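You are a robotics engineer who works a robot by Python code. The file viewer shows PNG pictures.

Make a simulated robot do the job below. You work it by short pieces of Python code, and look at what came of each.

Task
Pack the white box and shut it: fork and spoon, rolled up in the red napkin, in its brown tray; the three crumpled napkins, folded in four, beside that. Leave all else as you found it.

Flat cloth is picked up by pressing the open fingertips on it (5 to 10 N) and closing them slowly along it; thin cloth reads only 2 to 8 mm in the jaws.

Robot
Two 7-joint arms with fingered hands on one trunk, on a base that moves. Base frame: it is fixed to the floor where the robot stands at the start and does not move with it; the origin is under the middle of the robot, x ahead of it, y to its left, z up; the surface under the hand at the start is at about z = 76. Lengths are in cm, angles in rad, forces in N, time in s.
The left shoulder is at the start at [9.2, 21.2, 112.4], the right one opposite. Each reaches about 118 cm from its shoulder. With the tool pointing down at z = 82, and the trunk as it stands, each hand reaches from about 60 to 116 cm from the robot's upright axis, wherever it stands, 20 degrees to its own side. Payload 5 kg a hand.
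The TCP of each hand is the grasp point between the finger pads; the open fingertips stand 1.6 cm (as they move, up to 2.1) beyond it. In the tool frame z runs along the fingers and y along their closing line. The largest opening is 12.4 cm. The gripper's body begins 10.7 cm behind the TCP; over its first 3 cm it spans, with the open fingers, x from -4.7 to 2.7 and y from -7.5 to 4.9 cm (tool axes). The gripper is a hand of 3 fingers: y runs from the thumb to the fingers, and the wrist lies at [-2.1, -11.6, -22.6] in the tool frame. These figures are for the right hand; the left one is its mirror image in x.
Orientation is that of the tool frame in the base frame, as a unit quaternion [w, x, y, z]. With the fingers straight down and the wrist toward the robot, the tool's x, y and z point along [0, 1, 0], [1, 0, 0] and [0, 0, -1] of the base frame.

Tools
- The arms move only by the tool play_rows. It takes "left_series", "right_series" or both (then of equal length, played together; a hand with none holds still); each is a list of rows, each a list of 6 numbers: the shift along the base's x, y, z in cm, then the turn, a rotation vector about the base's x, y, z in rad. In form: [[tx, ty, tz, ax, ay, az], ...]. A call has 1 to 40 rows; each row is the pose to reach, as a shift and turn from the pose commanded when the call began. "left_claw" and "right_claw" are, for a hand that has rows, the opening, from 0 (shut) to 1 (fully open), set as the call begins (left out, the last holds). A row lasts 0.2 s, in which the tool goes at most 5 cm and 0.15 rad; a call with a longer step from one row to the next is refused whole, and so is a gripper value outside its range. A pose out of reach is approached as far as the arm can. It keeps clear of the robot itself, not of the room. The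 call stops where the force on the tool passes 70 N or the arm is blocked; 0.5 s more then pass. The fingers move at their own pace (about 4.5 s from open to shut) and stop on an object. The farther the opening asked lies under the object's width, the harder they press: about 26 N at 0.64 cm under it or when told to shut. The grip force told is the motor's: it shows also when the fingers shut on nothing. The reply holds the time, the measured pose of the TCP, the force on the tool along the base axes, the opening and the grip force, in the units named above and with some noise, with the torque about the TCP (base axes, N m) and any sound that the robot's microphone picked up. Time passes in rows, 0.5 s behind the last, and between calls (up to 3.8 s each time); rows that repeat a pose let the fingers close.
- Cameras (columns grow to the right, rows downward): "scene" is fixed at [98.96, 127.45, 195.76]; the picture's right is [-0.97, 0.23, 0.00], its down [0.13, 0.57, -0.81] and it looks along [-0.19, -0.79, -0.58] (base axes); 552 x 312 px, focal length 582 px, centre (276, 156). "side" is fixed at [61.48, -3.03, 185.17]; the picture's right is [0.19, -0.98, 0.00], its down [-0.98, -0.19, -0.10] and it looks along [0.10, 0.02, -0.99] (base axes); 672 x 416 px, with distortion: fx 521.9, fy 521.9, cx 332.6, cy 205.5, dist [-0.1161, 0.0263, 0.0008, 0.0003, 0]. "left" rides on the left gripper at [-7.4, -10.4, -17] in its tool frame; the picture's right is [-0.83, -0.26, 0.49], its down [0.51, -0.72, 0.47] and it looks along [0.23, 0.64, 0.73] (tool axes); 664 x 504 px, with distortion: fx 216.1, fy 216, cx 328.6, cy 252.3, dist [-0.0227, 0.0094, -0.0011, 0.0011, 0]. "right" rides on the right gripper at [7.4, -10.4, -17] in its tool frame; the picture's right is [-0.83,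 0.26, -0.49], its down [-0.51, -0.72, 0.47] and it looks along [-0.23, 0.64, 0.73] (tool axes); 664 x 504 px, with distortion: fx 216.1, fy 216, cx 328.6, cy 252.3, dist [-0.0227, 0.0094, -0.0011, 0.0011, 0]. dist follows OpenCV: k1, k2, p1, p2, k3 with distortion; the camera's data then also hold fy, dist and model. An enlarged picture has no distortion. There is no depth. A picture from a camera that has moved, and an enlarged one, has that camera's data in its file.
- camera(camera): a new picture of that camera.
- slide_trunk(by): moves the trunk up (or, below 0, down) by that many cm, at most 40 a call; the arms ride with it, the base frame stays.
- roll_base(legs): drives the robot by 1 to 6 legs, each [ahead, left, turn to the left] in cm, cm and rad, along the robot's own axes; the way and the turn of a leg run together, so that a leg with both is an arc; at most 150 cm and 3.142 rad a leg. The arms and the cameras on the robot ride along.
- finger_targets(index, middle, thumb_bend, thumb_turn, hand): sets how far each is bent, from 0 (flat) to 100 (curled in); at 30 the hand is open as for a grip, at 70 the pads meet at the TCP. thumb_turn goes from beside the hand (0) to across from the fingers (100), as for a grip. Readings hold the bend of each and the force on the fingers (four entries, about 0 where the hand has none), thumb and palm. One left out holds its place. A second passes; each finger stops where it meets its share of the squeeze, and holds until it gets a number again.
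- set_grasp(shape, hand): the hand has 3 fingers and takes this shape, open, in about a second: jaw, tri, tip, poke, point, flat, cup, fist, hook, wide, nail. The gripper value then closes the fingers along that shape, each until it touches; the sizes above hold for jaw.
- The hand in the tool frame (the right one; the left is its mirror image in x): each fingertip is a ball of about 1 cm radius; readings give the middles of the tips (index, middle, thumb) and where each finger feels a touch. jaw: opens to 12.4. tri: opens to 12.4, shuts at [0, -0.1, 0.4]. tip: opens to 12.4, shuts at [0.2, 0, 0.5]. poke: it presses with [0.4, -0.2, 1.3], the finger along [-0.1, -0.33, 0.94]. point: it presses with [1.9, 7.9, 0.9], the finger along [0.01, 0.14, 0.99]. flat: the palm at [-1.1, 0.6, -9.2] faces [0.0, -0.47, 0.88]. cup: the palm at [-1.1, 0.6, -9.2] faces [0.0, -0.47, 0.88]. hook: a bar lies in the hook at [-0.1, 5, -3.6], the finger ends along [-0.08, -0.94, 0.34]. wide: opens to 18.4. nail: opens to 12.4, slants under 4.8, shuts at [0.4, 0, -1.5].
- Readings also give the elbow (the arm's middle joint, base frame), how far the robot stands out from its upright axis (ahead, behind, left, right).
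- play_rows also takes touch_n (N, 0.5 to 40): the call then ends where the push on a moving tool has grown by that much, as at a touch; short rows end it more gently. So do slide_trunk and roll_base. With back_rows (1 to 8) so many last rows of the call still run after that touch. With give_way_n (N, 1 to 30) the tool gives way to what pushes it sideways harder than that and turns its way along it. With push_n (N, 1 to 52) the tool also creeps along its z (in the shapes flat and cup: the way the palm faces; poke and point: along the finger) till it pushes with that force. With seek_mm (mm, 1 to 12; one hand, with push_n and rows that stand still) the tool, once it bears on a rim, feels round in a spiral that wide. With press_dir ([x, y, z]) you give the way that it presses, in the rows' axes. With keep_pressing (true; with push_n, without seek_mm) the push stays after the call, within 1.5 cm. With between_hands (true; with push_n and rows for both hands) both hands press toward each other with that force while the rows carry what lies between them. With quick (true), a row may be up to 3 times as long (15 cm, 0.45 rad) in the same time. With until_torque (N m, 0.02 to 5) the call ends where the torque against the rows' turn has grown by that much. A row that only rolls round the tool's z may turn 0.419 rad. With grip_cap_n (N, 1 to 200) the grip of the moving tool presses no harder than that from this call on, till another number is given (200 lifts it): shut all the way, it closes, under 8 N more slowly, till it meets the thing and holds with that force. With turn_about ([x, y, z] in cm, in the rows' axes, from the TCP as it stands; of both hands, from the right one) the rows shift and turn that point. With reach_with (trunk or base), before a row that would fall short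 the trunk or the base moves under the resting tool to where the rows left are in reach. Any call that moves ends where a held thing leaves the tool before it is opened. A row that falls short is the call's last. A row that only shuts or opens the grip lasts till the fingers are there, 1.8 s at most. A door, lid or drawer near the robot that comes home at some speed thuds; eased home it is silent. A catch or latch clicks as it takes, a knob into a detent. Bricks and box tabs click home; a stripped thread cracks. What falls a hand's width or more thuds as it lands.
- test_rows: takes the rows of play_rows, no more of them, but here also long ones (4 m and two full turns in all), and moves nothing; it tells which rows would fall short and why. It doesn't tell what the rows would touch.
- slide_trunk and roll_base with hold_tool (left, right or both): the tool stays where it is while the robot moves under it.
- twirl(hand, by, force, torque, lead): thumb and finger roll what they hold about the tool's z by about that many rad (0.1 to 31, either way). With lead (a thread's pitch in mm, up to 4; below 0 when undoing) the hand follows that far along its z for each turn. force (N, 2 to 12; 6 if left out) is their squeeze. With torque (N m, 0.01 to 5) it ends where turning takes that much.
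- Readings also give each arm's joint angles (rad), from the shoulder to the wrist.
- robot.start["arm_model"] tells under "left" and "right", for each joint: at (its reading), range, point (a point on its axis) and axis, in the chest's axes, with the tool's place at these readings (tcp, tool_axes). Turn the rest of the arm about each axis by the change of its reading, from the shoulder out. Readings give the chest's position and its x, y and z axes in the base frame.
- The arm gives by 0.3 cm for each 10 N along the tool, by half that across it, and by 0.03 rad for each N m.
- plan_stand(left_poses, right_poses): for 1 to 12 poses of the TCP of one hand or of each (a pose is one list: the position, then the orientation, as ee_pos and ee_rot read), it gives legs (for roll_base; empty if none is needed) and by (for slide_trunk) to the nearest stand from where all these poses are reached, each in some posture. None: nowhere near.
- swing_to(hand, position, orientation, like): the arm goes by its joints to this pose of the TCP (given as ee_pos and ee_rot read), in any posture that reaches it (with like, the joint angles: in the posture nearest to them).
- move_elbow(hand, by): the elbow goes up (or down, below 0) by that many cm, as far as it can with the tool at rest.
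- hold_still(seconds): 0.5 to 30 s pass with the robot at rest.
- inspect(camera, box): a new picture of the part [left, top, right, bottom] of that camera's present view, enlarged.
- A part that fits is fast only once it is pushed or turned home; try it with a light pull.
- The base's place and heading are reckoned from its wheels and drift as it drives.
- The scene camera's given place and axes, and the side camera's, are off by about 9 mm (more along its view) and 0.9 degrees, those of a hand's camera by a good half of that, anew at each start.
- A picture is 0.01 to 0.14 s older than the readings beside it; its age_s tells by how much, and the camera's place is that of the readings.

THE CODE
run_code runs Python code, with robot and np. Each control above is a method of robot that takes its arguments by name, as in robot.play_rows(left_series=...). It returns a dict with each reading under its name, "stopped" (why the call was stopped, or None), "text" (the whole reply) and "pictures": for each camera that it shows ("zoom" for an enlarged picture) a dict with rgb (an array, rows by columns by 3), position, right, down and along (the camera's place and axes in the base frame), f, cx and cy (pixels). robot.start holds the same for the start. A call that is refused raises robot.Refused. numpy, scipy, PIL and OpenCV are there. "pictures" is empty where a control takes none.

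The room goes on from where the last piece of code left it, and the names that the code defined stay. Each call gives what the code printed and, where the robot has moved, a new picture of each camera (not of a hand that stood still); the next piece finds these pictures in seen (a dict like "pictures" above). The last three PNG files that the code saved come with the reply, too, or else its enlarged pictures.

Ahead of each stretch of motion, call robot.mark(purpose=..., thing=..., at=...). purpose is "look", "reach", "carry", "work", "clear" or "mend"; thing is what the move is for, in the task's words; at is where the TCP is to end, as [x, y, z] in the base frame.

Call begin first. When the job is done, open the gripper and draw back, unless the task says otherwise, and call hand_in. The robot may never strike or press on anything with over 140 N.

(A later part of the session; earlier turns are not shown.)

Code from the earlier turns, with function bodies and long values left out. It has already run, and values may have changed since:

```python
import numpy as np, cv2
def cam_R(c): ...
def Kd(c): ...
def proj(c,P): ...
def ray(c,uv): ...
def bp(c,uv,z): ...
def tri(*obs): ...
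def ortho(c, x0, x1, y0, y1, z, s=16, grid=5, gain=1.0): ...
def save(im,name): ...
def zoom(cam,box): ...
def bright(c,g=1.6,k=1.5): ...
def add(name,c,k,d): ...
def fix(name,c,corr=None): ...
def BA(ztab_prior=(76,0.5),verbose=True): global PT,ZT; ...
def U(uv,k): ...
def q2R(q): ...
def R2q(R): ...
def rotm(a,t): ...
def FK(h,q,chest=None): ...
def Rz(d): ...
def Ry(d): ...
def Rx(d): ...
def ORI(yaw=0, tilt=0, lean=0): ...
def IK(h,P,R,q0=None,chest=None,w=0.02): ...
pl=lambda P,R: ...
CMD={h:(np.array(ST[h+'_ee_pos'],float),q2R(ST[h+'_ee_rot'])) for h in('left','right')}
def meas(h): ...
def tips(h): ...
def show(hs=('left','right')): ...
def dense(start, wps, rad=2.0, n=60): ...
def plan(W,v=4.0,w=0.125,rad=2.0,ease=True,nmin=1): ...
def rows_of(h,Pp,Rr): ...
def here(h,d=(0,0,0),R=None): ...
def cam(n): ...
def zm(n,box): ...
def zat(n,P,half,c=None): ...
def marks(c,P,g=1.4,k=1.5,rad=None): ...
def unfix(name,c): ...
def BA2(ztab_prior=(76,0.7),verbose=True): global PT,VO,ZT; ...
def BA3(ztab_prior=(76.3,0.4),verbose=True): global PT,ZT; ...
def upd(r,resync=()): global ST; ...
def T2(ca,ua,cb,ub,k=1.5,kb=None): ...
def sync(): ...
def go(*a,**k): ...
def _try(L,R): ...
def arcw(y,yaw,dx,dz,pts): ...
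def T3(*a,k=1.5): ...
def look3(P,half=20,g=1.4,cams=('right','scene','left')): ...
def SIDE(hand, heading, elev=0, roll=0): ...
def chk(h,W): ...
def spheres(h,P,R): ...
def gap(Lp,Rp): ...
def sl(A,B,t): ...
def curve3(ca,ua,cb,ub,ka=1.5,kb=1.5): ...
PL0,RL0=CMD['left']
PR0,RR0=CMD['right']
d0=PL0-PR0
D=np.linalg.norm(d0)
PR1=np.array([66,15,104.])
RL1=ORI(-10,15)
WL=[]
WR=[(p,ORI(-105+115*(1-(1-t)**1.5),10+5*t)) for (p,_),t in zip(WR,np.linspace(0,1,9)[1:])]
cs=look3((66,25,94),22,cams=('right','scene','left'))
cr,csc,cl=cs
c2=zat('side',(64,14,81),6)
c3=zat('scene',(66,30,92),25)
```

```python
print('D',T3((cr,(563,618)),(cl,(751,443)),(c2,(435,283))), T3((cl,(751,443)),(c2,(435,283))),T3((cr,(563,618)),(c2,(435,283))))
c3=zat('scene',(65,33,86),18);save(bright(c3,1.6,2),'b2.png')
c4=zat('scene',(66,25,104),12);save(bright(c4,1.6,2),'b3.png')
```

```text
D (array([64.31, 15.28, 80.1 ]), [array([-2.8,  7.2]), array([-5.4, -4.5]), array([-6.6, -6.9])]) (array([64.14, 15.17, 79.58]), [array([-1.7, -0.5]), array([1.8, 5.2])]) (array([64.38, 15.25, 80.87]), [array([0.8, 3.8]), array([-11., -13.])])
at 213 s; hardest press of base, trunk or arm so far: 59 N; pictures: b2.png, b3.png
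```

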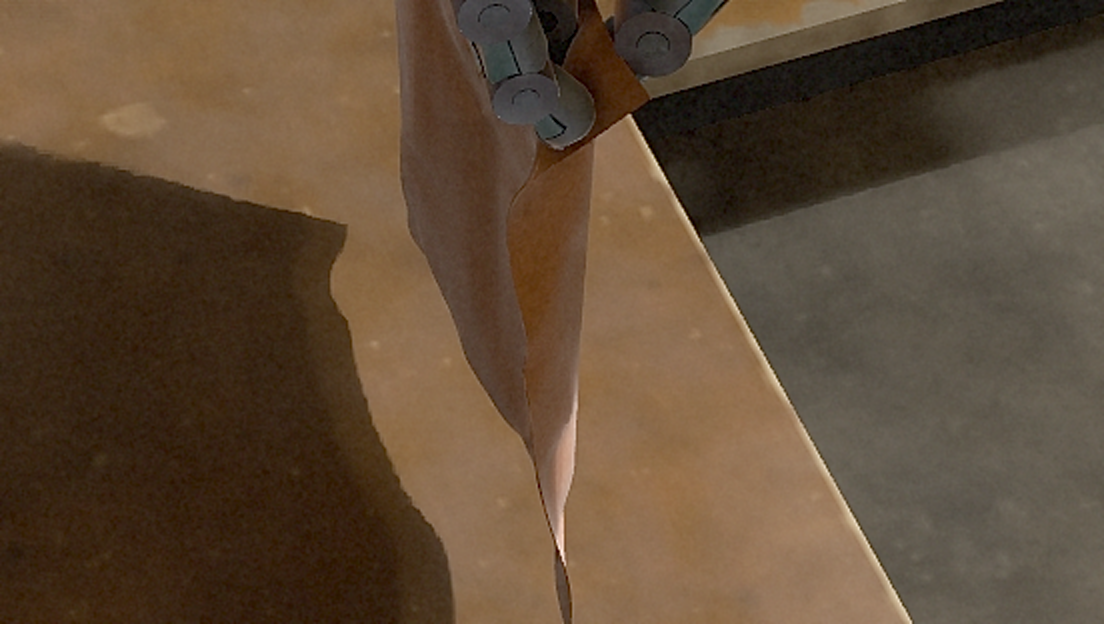

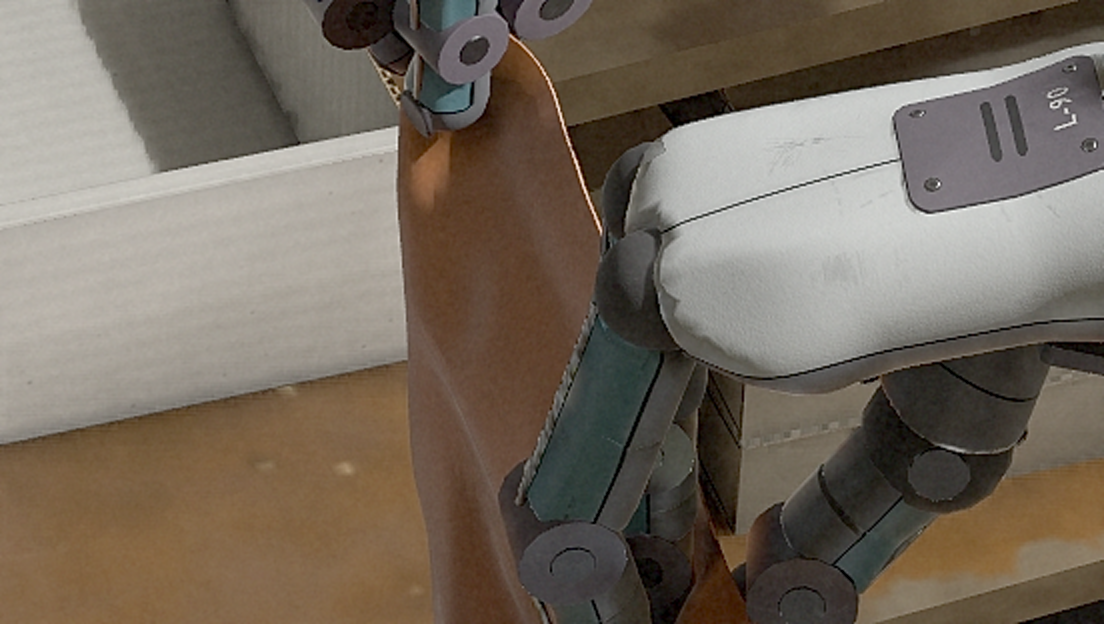

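```python
path=[(66.3,99.8,15),(70,96.9,15),(75,92.7,15),(79.3,87,20)]
WL=[((x,35.6,z),ORI(-10,t)) for x,z,t in path]
WR=[((x,15,z+1.8),ORI(10,t)) for x,z,t in path]
robot.mark(purpose='work',thing='orange napkin',at=[79.3,25,87])
r=go(L=WL,R=WR,v=1.4,w=0.1,rad=2)
cs=look3((72,26,79),20,cams=('right','scene','left'))
```

```text
t 217.2 stopped None
left P [79.37, 35.61, 86.97] cmd [79.3 35.6 87. ] rerr [ 0.003 -0.004 -0.002] F [-0.1, 0.0, 0.6] w 0.0 g 21.7 ff [0.1, 0.0, 0.0, 0.0, 0.1, 0.0] el [28.7, 70.81, 106.09]
right P [79.34, 14.9, 88.78] cmd [79.3 15.  88.8] rerr [-0.001 -0.003  0.002] F [0.0, 0.3, 0.2] w 0.0 g 21.8 ff [0.0, 0.0, 0.1, 0.1, 0.0, 0.0] el [51.5, -26.29, 130.08]
  > left joints allow a turn about the tool's z of: [0.698, -2.269]
  > right joints allow a turn about the tool's z of: [1.92, -6.283]
  > hardest press of base, trunk or arm so far: 59 N
  > stops so far: 1
at 218 s; hardest press of base, trunk or arm so far: 59 N; pictures: scene, right, left, side, a1.png, a2.png, a3.png
```

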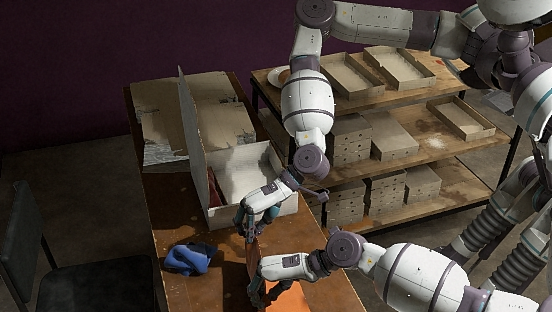

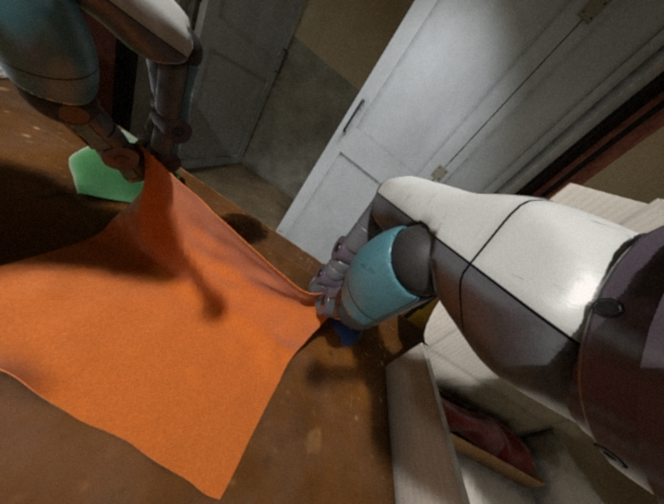

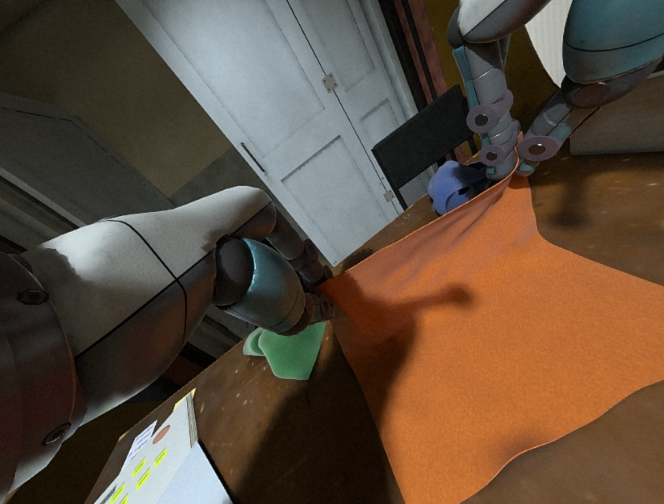

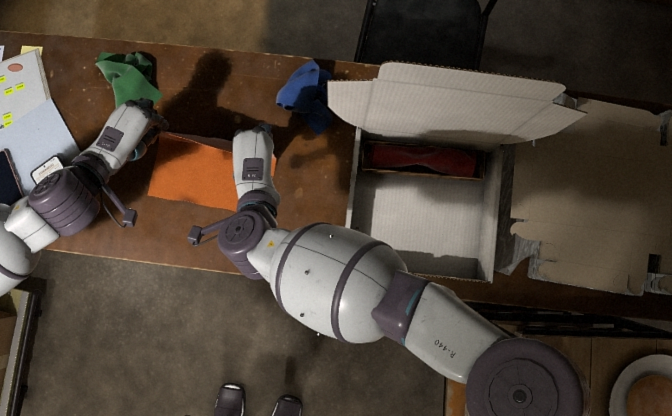

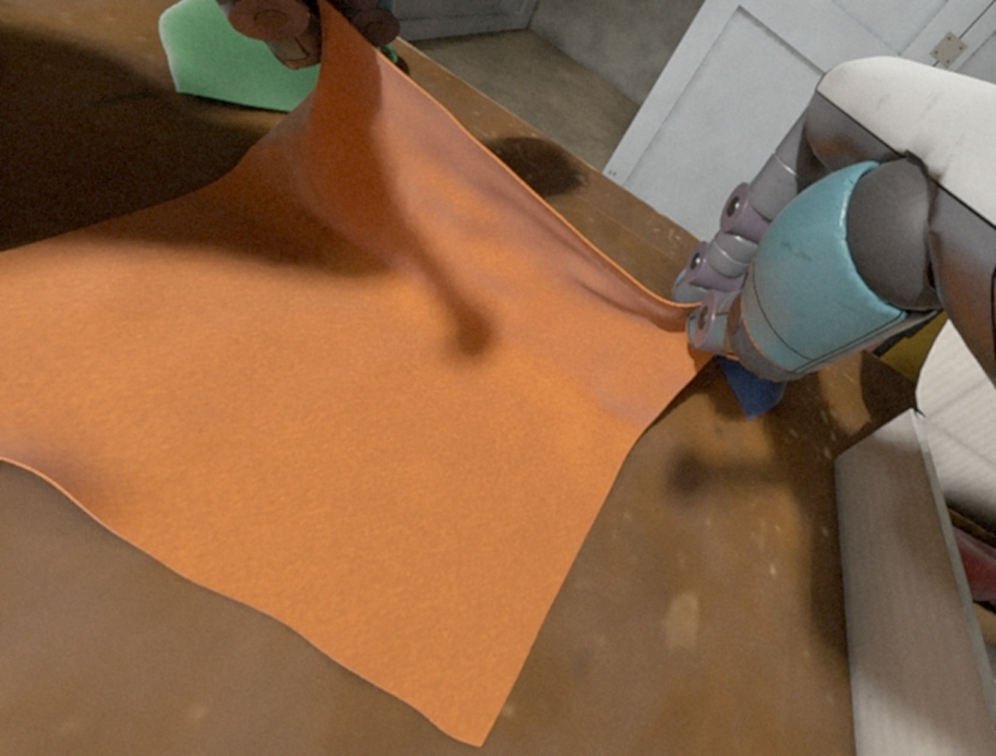

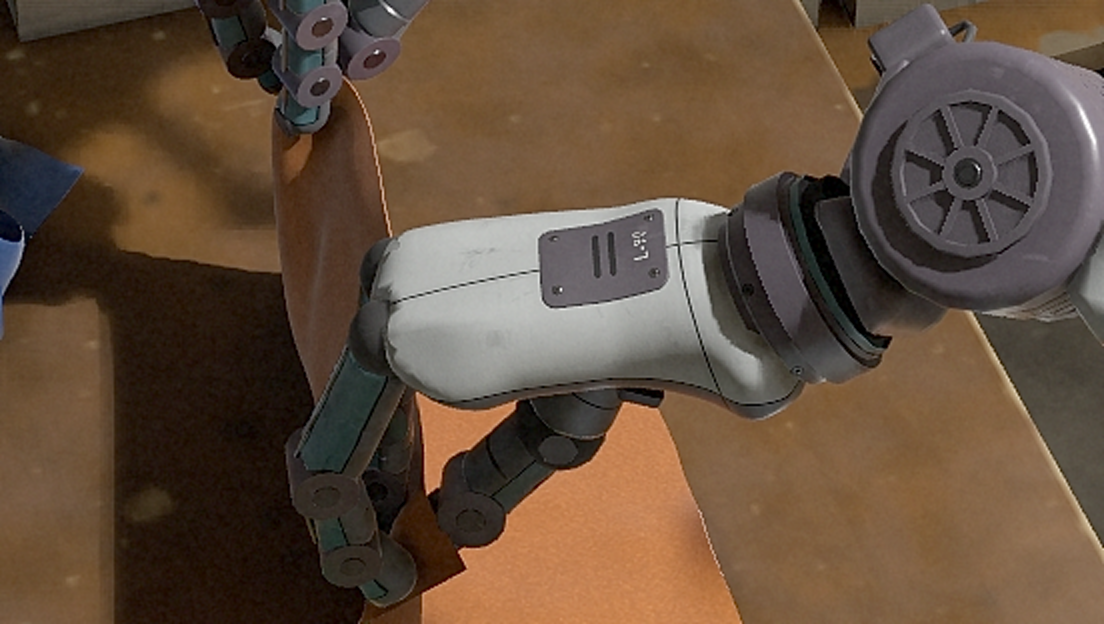

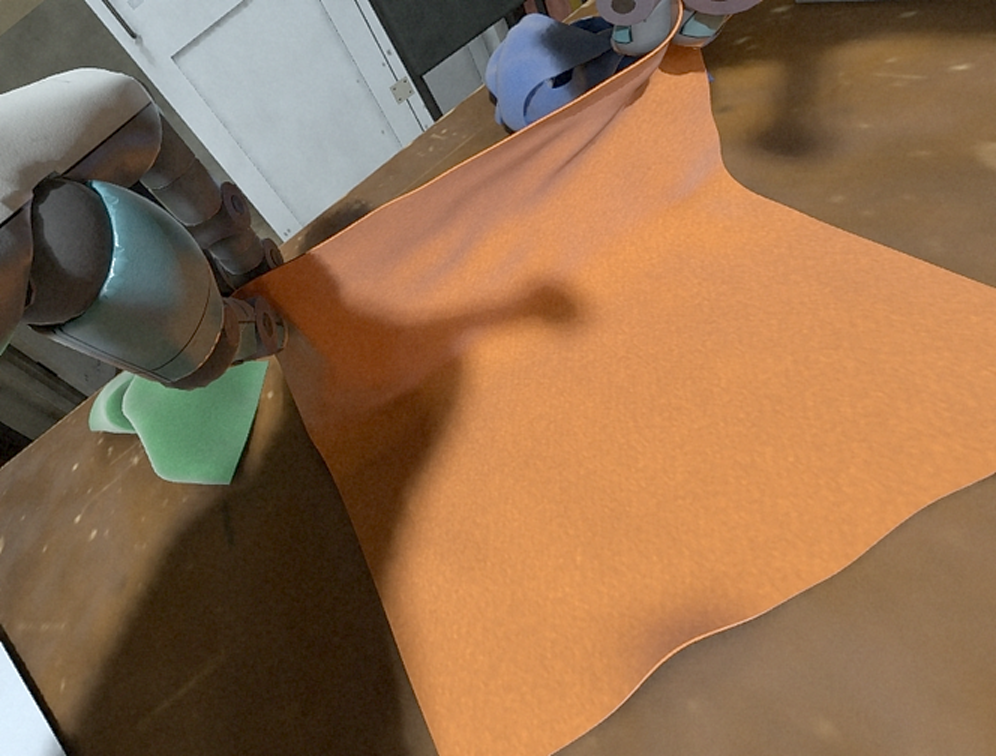

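```python
save(ortho(cam('right'),62,86,8,44,76.45,s=24,gain=1.3),'b1.png')
save(ortho(cam('left'),62,86,8,44,76.05,s=24,gain=1.3),'b2.png')
save(ortho(zat('side',(73,26,76),22),62,86,8,44,76.3,s=24,gain=1.3),'b3.png')
print(tips('left'),tips('right'))
```

```text
[[79.75421542 34.55799379 86.56557269]
 [80.10371658 37.09606781 86.56016778]
 [78.76673338 35.91314352 86.29622453]] [[79.50600579 16.00586064 88.3561907 ]
 [79.92065525 13.40847295 88.49088665]
 [78.70765975 14.49178637 88.20545023]]
at 218 s; hardest press of base, trunk or arm so far: 59 N; pictures: b1.png, b2.png, b3.png
```

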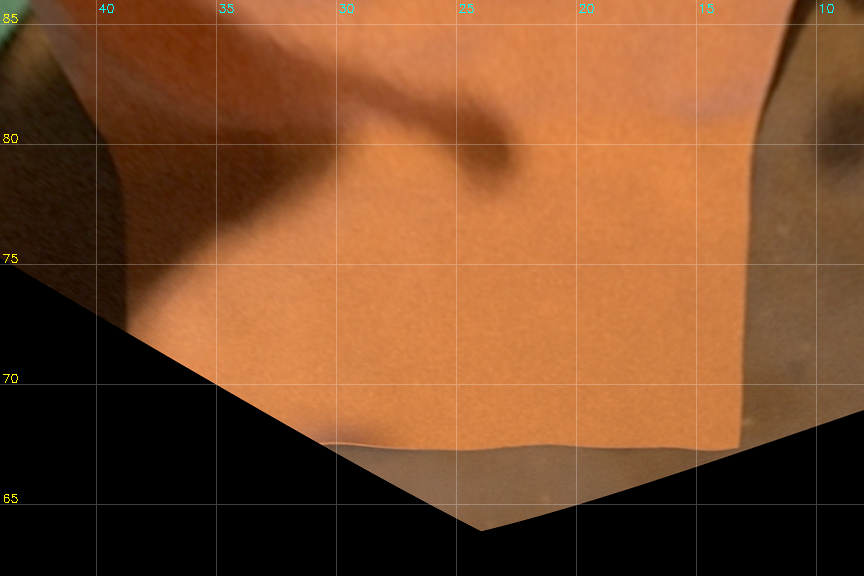

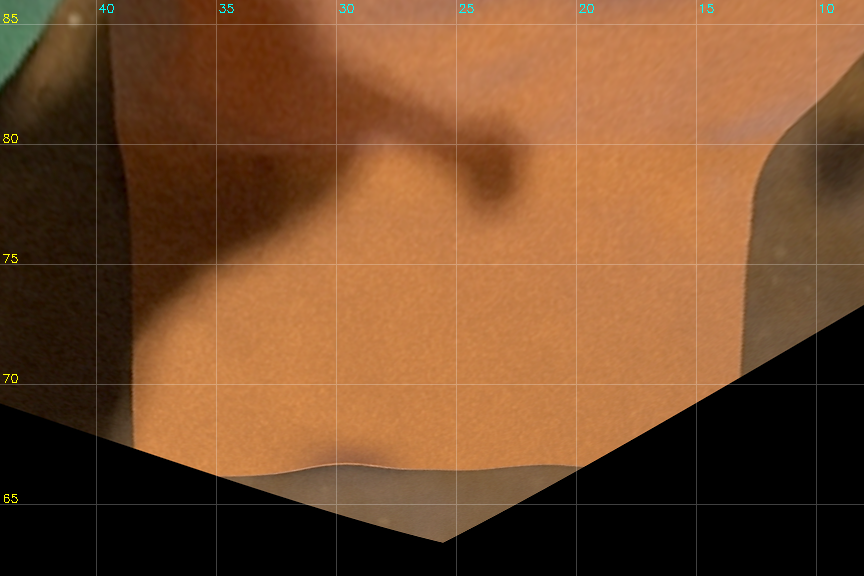

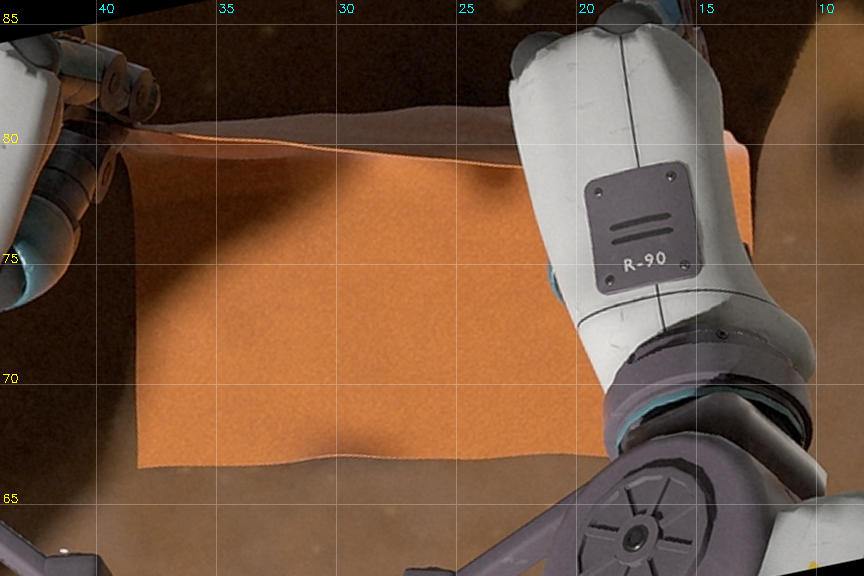

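```python
pl=[(76,35.7,86.2,25),(72,35.9,83.6,31),(69.3,36,80.6,35),(68.6,36,79.2,35)]
pr=[(76.2,15.1,87.7,25),(72.3,15.2,84.8,31),(69.6,15.3,81.4,35),(68.9,15.3,79.8,35)]
WL=[((x,y,z),ORI(-10,t)) for x,y,z,t in pl];WR=[((x,y,z),ORI(10,t)) for x,y,z,t in pr]
print([gap(a,b)[0] for a,b in zip(WL,WR)]);chk('left',WL[-1:]);chk('right',WR[-1:])
robot.mark(purpose='work',thing='orange napkin',at=[68.7,25,79.4])
r=go(L=WL,R=WR,v=1.3,w=0.1,rad=2)
cs=look3((71,26,78),18,cams=('right','side','left'))
```

```text
[np.float64(6.7), np.float64(7.1), np.float64(7.3), np.float64(7.3)]
left [68.6 36.  79.2] [ 0.79  1.06 -0.94  2.05 -0.44 -0.69  1.5 ] 0.0 [[17.0, 73.0, 102.0], [47.0, 42.0, 91.0]]
right [68.9 15.3 79.8] [ 1.9   0.41 -2.28  1.99 -0.2  -1.42  2.17] 0.0 [[51.0, -26.0, 118.0], [47.0, 9.0, 92.0]]
t 220.7 stopped None
left P [68.61, 35.96, 79.18] cmd [68.6 36.  79.2] rerr [0.    0.007 0.001] F [-0.5, -0.4, 0.2] w 0.0 g 22.4 ff [0.0, 0.1, 0.0, 0.1, 0.0, 0.0] el [16.31, 72.49, 100.51]
right P [68.87, 15.33, 79.8] cmd [68.9 15.3 79.8] rerr [0.001 0.002 0.001] F [0.5, 0.4, -0.5] w 0.0 g 21.6 ff [0.0, 0.0, 0.0, 0.1, 0.0, 0.0] el [49.49, -28.21, 115.11]
  > left joints allow a turn about the tool's z of: [5.061, -2.618]
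  > right joints allow a turn about the tool's z of: [1.571, -5.76]
  > hardest press of base, trunk or arm so far: 59 N
  > stops so far: 1
at 221 s; hardest press of base, trunk or arm so far: 59 N; pictures: scene, right, left, side, a1.png, a2.png, a3.png
```

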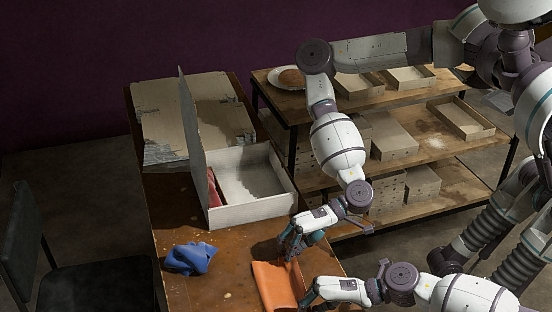

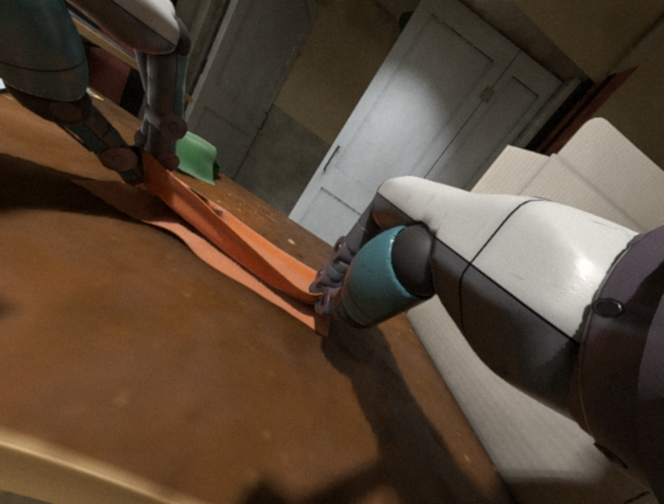

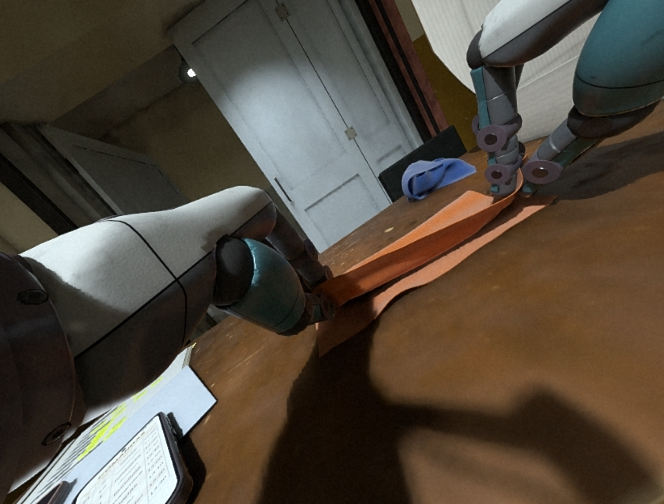

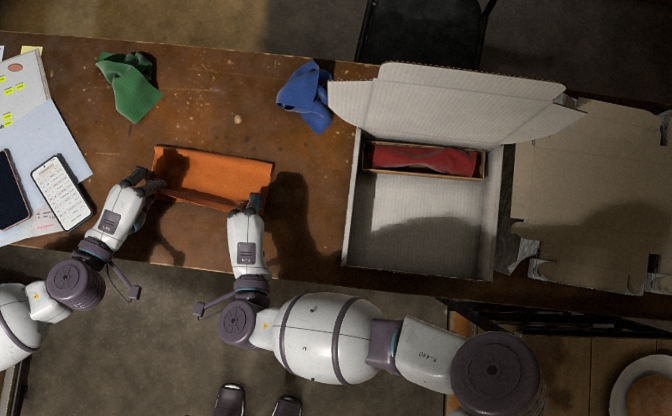

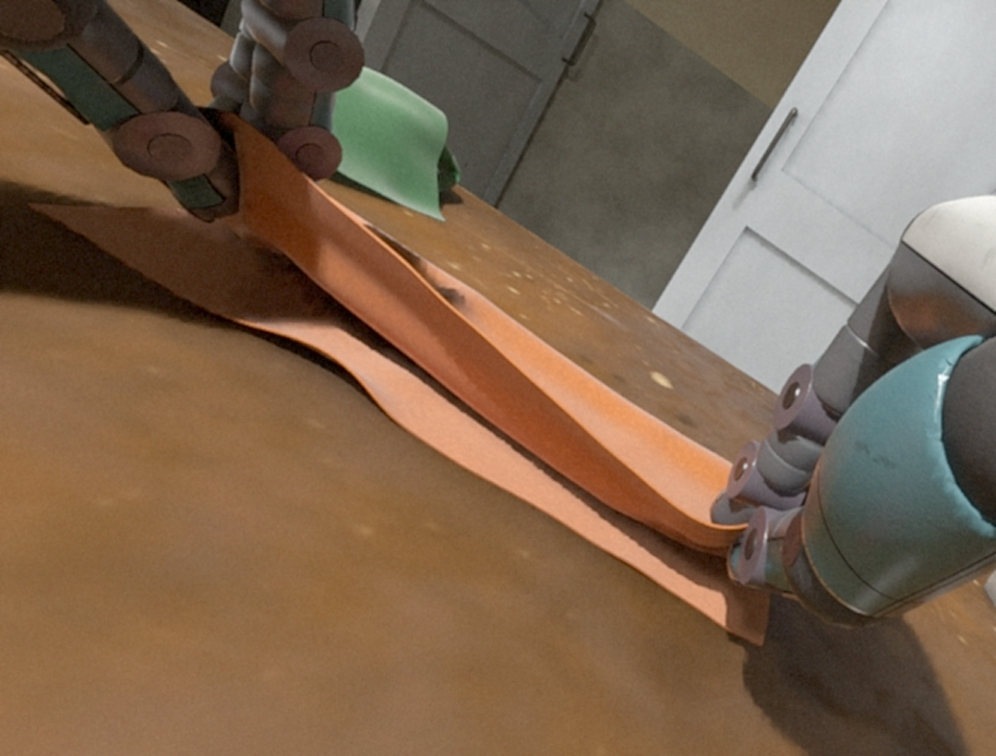

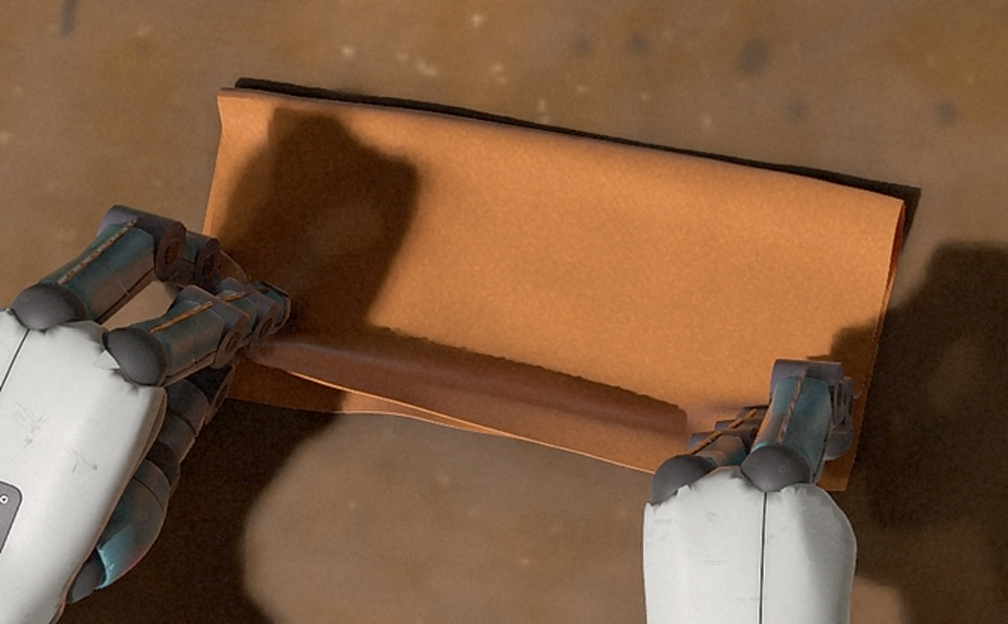

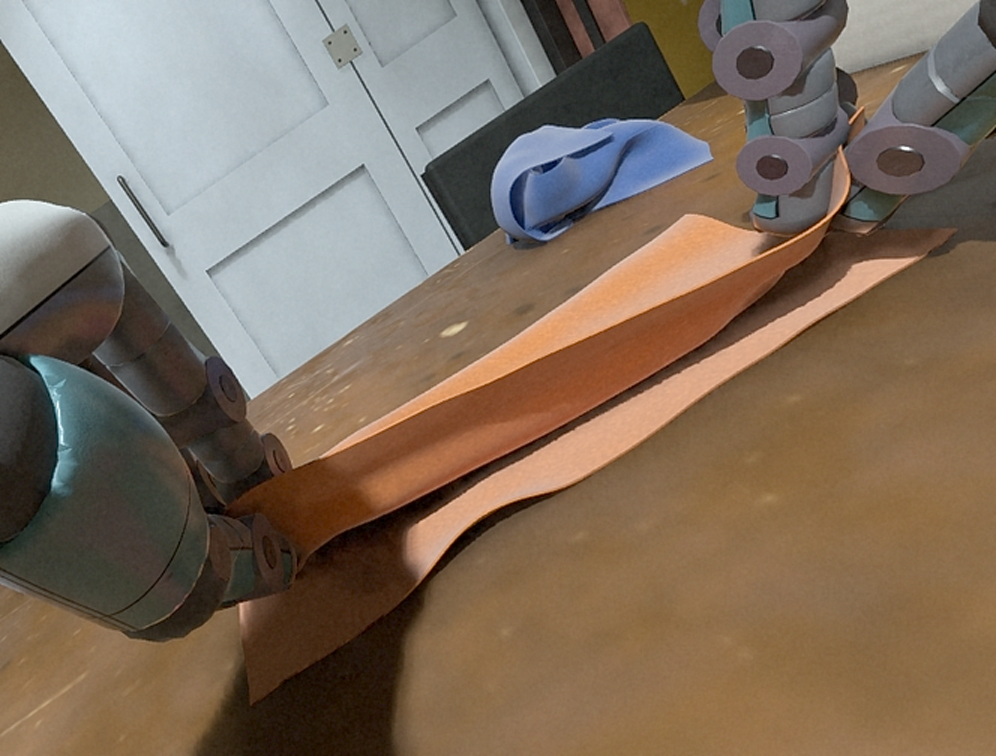

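```python
save(ortho(cs[1],62,86,8,44,76.7,s=24,gain=1.3),'b3.png')
```

```text
at 221 s; hardest press of base, trunk or arm so far: 59 N; pictures: b3.png
```

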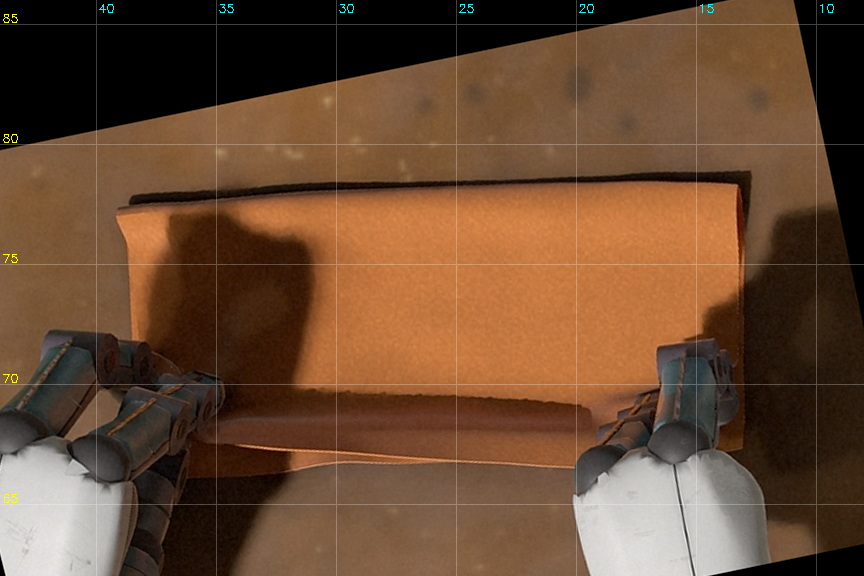

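```python
robot.mark(purpose='clear',thing='orange napkin',at=[68,25,85])
r=go(L=[here('left',(0.3,0,0.5))],R=[here('right',(0.3,0,0.4))],lc=3.0,rc=3.0,nmin=4,quiet=True)
WL=[((67.3,36.8,83.5),ORI(-10,30)),((71,42,90),ORI(-15,20)),((78,46,92),ORI(-20,10))]
WR=[((67.6,14.8,84),ORI(12,30)),((69.5,18,87.5),ORI(45,15)),((72.2,25.7,84),ORI(90,-1.5))]
print([gap(a,b)[0] for a,b in zip(WL,WR)]);chk('right',WR)
robot.mark(purpose='reach',thing='orange napkin',at=[72.2,25.7,78.5])
r=go(L=WL,R=WR,lc=4.6,rc=5.5,v=2.0,w=0.13,rad=2.5)
save(ortho(zat('right',(72,26,77),20),62,86,8,44,76.7,s=24,gain=1.3),'b1.png')
save(ortho(zat('side',(73,26,76),22),62,86,8,44,76.5,s=24,gain=1.3),'b2.png')
save(bright(zat('scene',(73,26,76),18),1.4,2),'b3.png')
```

```text
[np.float64(9.0), np.float64(16.8), np.float64(12.4)]
right [67.6 14.8 84. ] [ 1.9   0.52 -2.14  2.09 -0.1  -1.33  1.99] 0.0 [[49.0, -30.0, 119.0], [47.0, 8.0, 98.0]]
right [69.5 18.  87.5] [ 2.27  0.46 -2.35  1.95  0.12 -0.48  1.83] 0.0 [[50.0, -28.0, 135.0], [59.0, 4.0, 106.0]]
right [72.2 25.7 84. ] [ 2.3   0.07 -2.49  1.43 -0.07  0.42  1.75] 0.0 [[54.0, -11.0, 137.0], [74.0, 15.0, 107.0]]
t 225.5 stopped None
left P [77.94, 46.08, 92.01] cmd [78. 46. 92.] rerr [-0.003 -0.002 -0.001] F [0.0, -0.3, -0.3] w 4.54 g 0.0 ff [0.0, 0.0, 0.0, 0.0, 0.0, 0.0] el [25.91, 75.49, 114.89]
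right P [72.1, 25.65, 83.97] cmd [72.2 25.7 84. ] rerr [-0.002  0.004  0.004] F [0.1, 0.2, -0.3] w 5.31 g 0.0 ff [0.0, 0.0, 0.0, 0.1, 0.0, 0.0] el [53.31, -9.21, 137.6]
  > left joints allow a turn about the tool's z of: [3.142, -2.618]
  > right joints allow a turn about the tool's z of: [0.349, -5.585]
  > hardest press of base, trunk or arm so far: 59 N
  > stops so far: 1
at 225 s; hardest press of base, trunk or arm so far: 59 N; pictures: scene, right, left, side, b1.png, b2.png, b3.png
```

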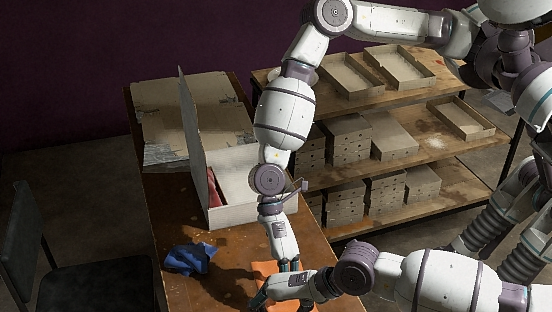

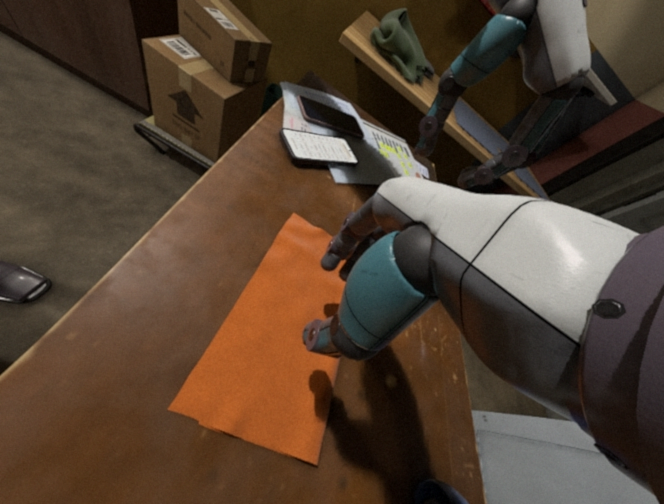

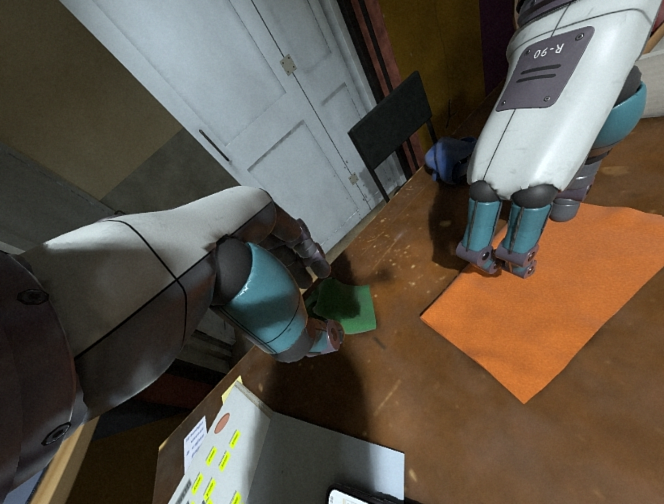

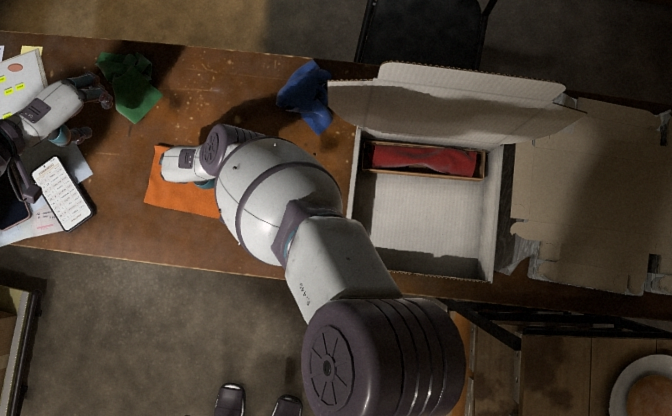

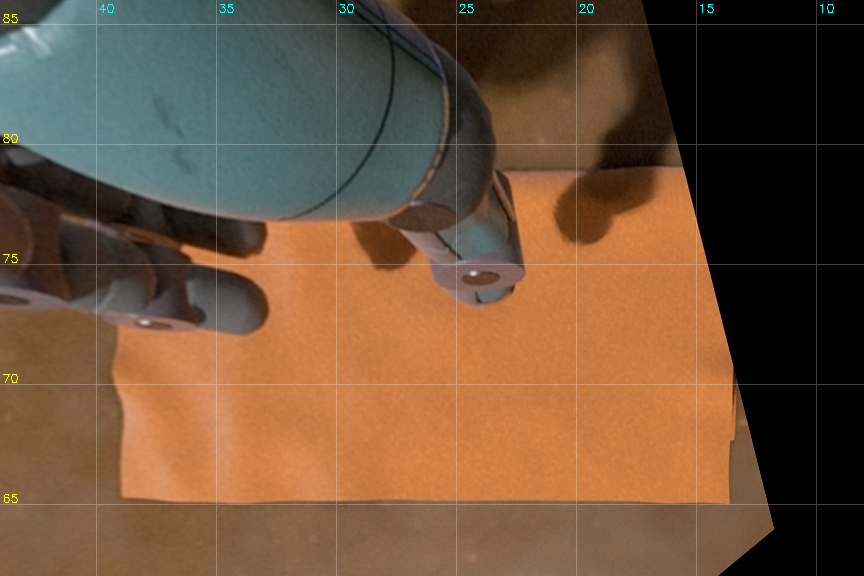

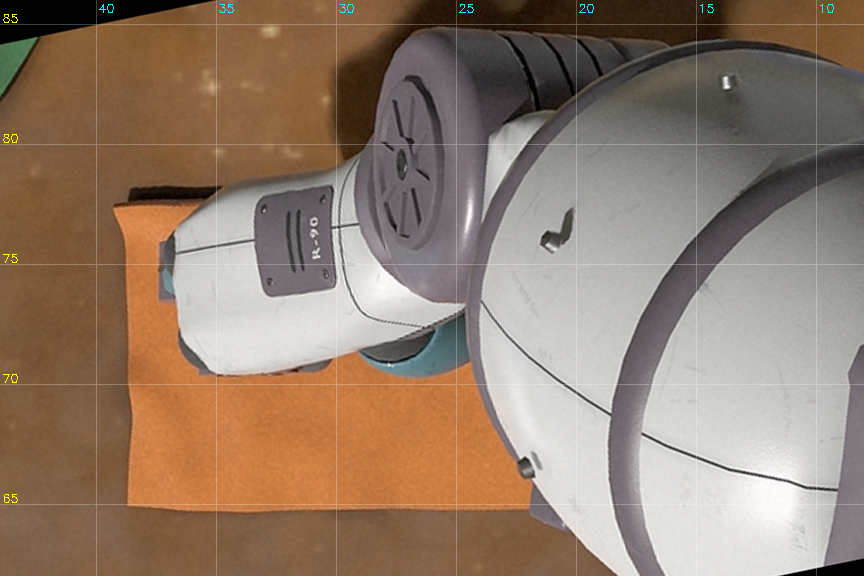

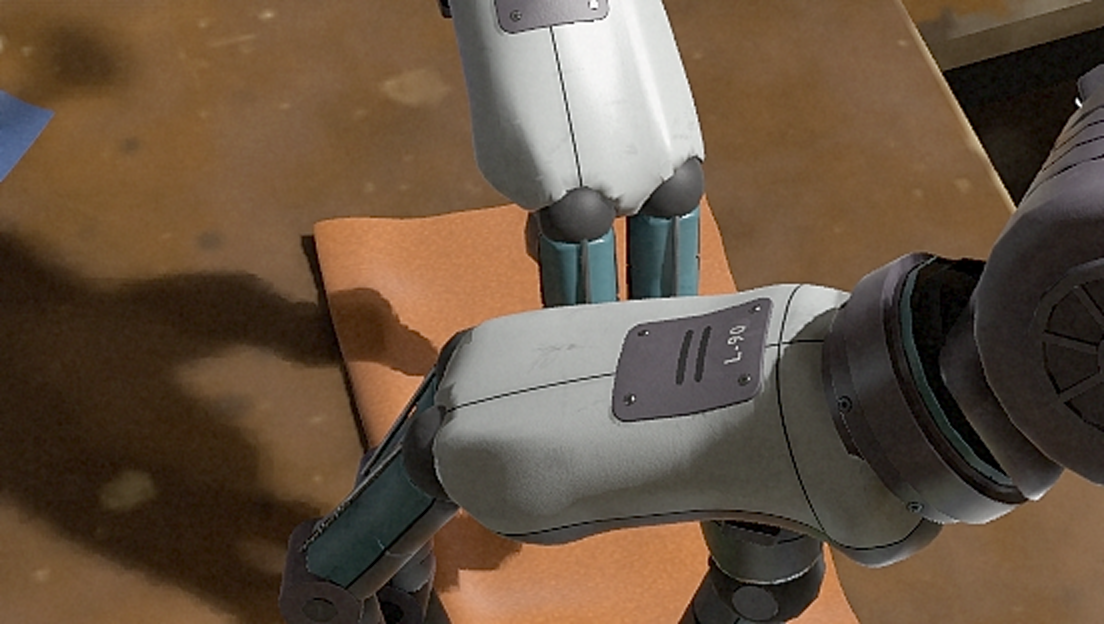

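```python
r=go(R=[((72.2,26.25,80.5),None),((72.2,26.25,78.7),None)],v=1.5,rad=0.5,quiet=True)
r=go(R=[here('right')],nmin=5,push_n=6)
print(tips('right'))
```

```text
t 228.3 stopped None
right P [72.24, 26.27, 78.29] cmd [72.21 26.26 78.09] rerr [ 0.008 -0.    -0.002] F [1.8, 0.3, 6.6] w 5.47 g 0.0 ff [0.1, 0.0, 0.0, 0.0, 0.0, 0.0] el [54.5, -11.49, 130.3]
  > right joints allow a turn about the tool's z of: [0.349, -5.76]
  > hardest press of base, trunk or arm so far: 59 N
  > stops so far: 1
[[71.3484814  29.99253174 77.7411357 ]
 [73.7084316  29.96785789 77.74625771]
 [72.18324444 22.47262037 77.90817966]]
at 228 s; hardest press of base, trunk or arm so far: 59 N; pictures: scene, right, side
```

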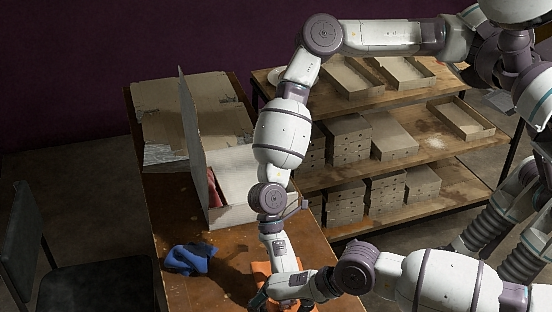

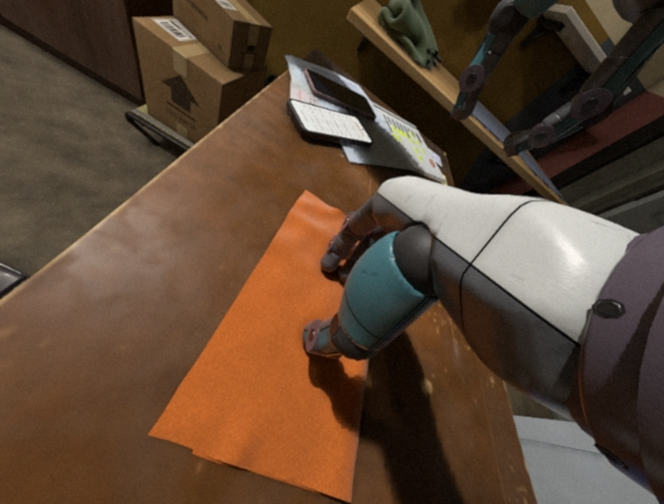

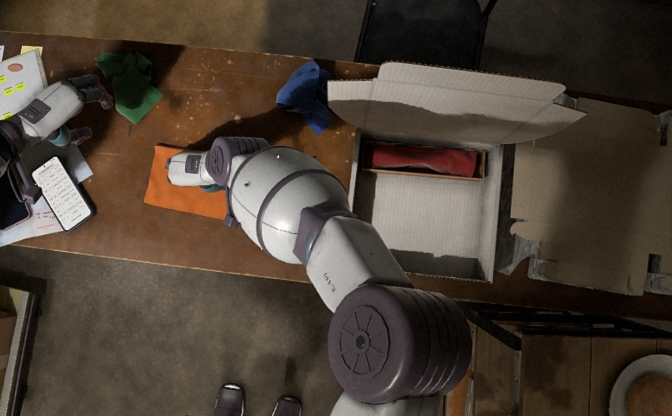

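```python
robot.mark(purpose='work',thing='orange napkin',at=[72.2,26.3,78.2])
r=go(R=[(CMD['right'][0],ORI(90,-2.7))],rc=0,nmin=2,hold=9,push_n=7,grip_cap_n=24)
print(tips('right'))
cs=look3((72,26,78),16,cams=('right','scene','left'))
```

```text
t 231.0 stopped None
right P [72.24, 26.36, 78.27] cmd [72.22 26.33 78.12] rerr [ 0.007  0.002 -0.002] F [1.0, 1.5, 5.0] w 0.0 g 24.1 ff [0.1, 0.0, 0.1, 0.0, 0.0, 0.0] el [54.51, -10.61, 130.81]
  > right joints allow a turn about the tool's z of: [0.349, -5.585]
  > hardest press of base, trunk or arm so far: 59 N
  > stops so far: 1
[[71.45970124 26.79763245 77.66360765]
 [73.74934582 26.53636972 77.74945326]
 [72.22746346 25.42636444 77.94709525]]
at 233 s; hardest press of base, trunk or arm so far: 59 N; pictures: scene, right, side, a1.png, a2.png, a3.png
```

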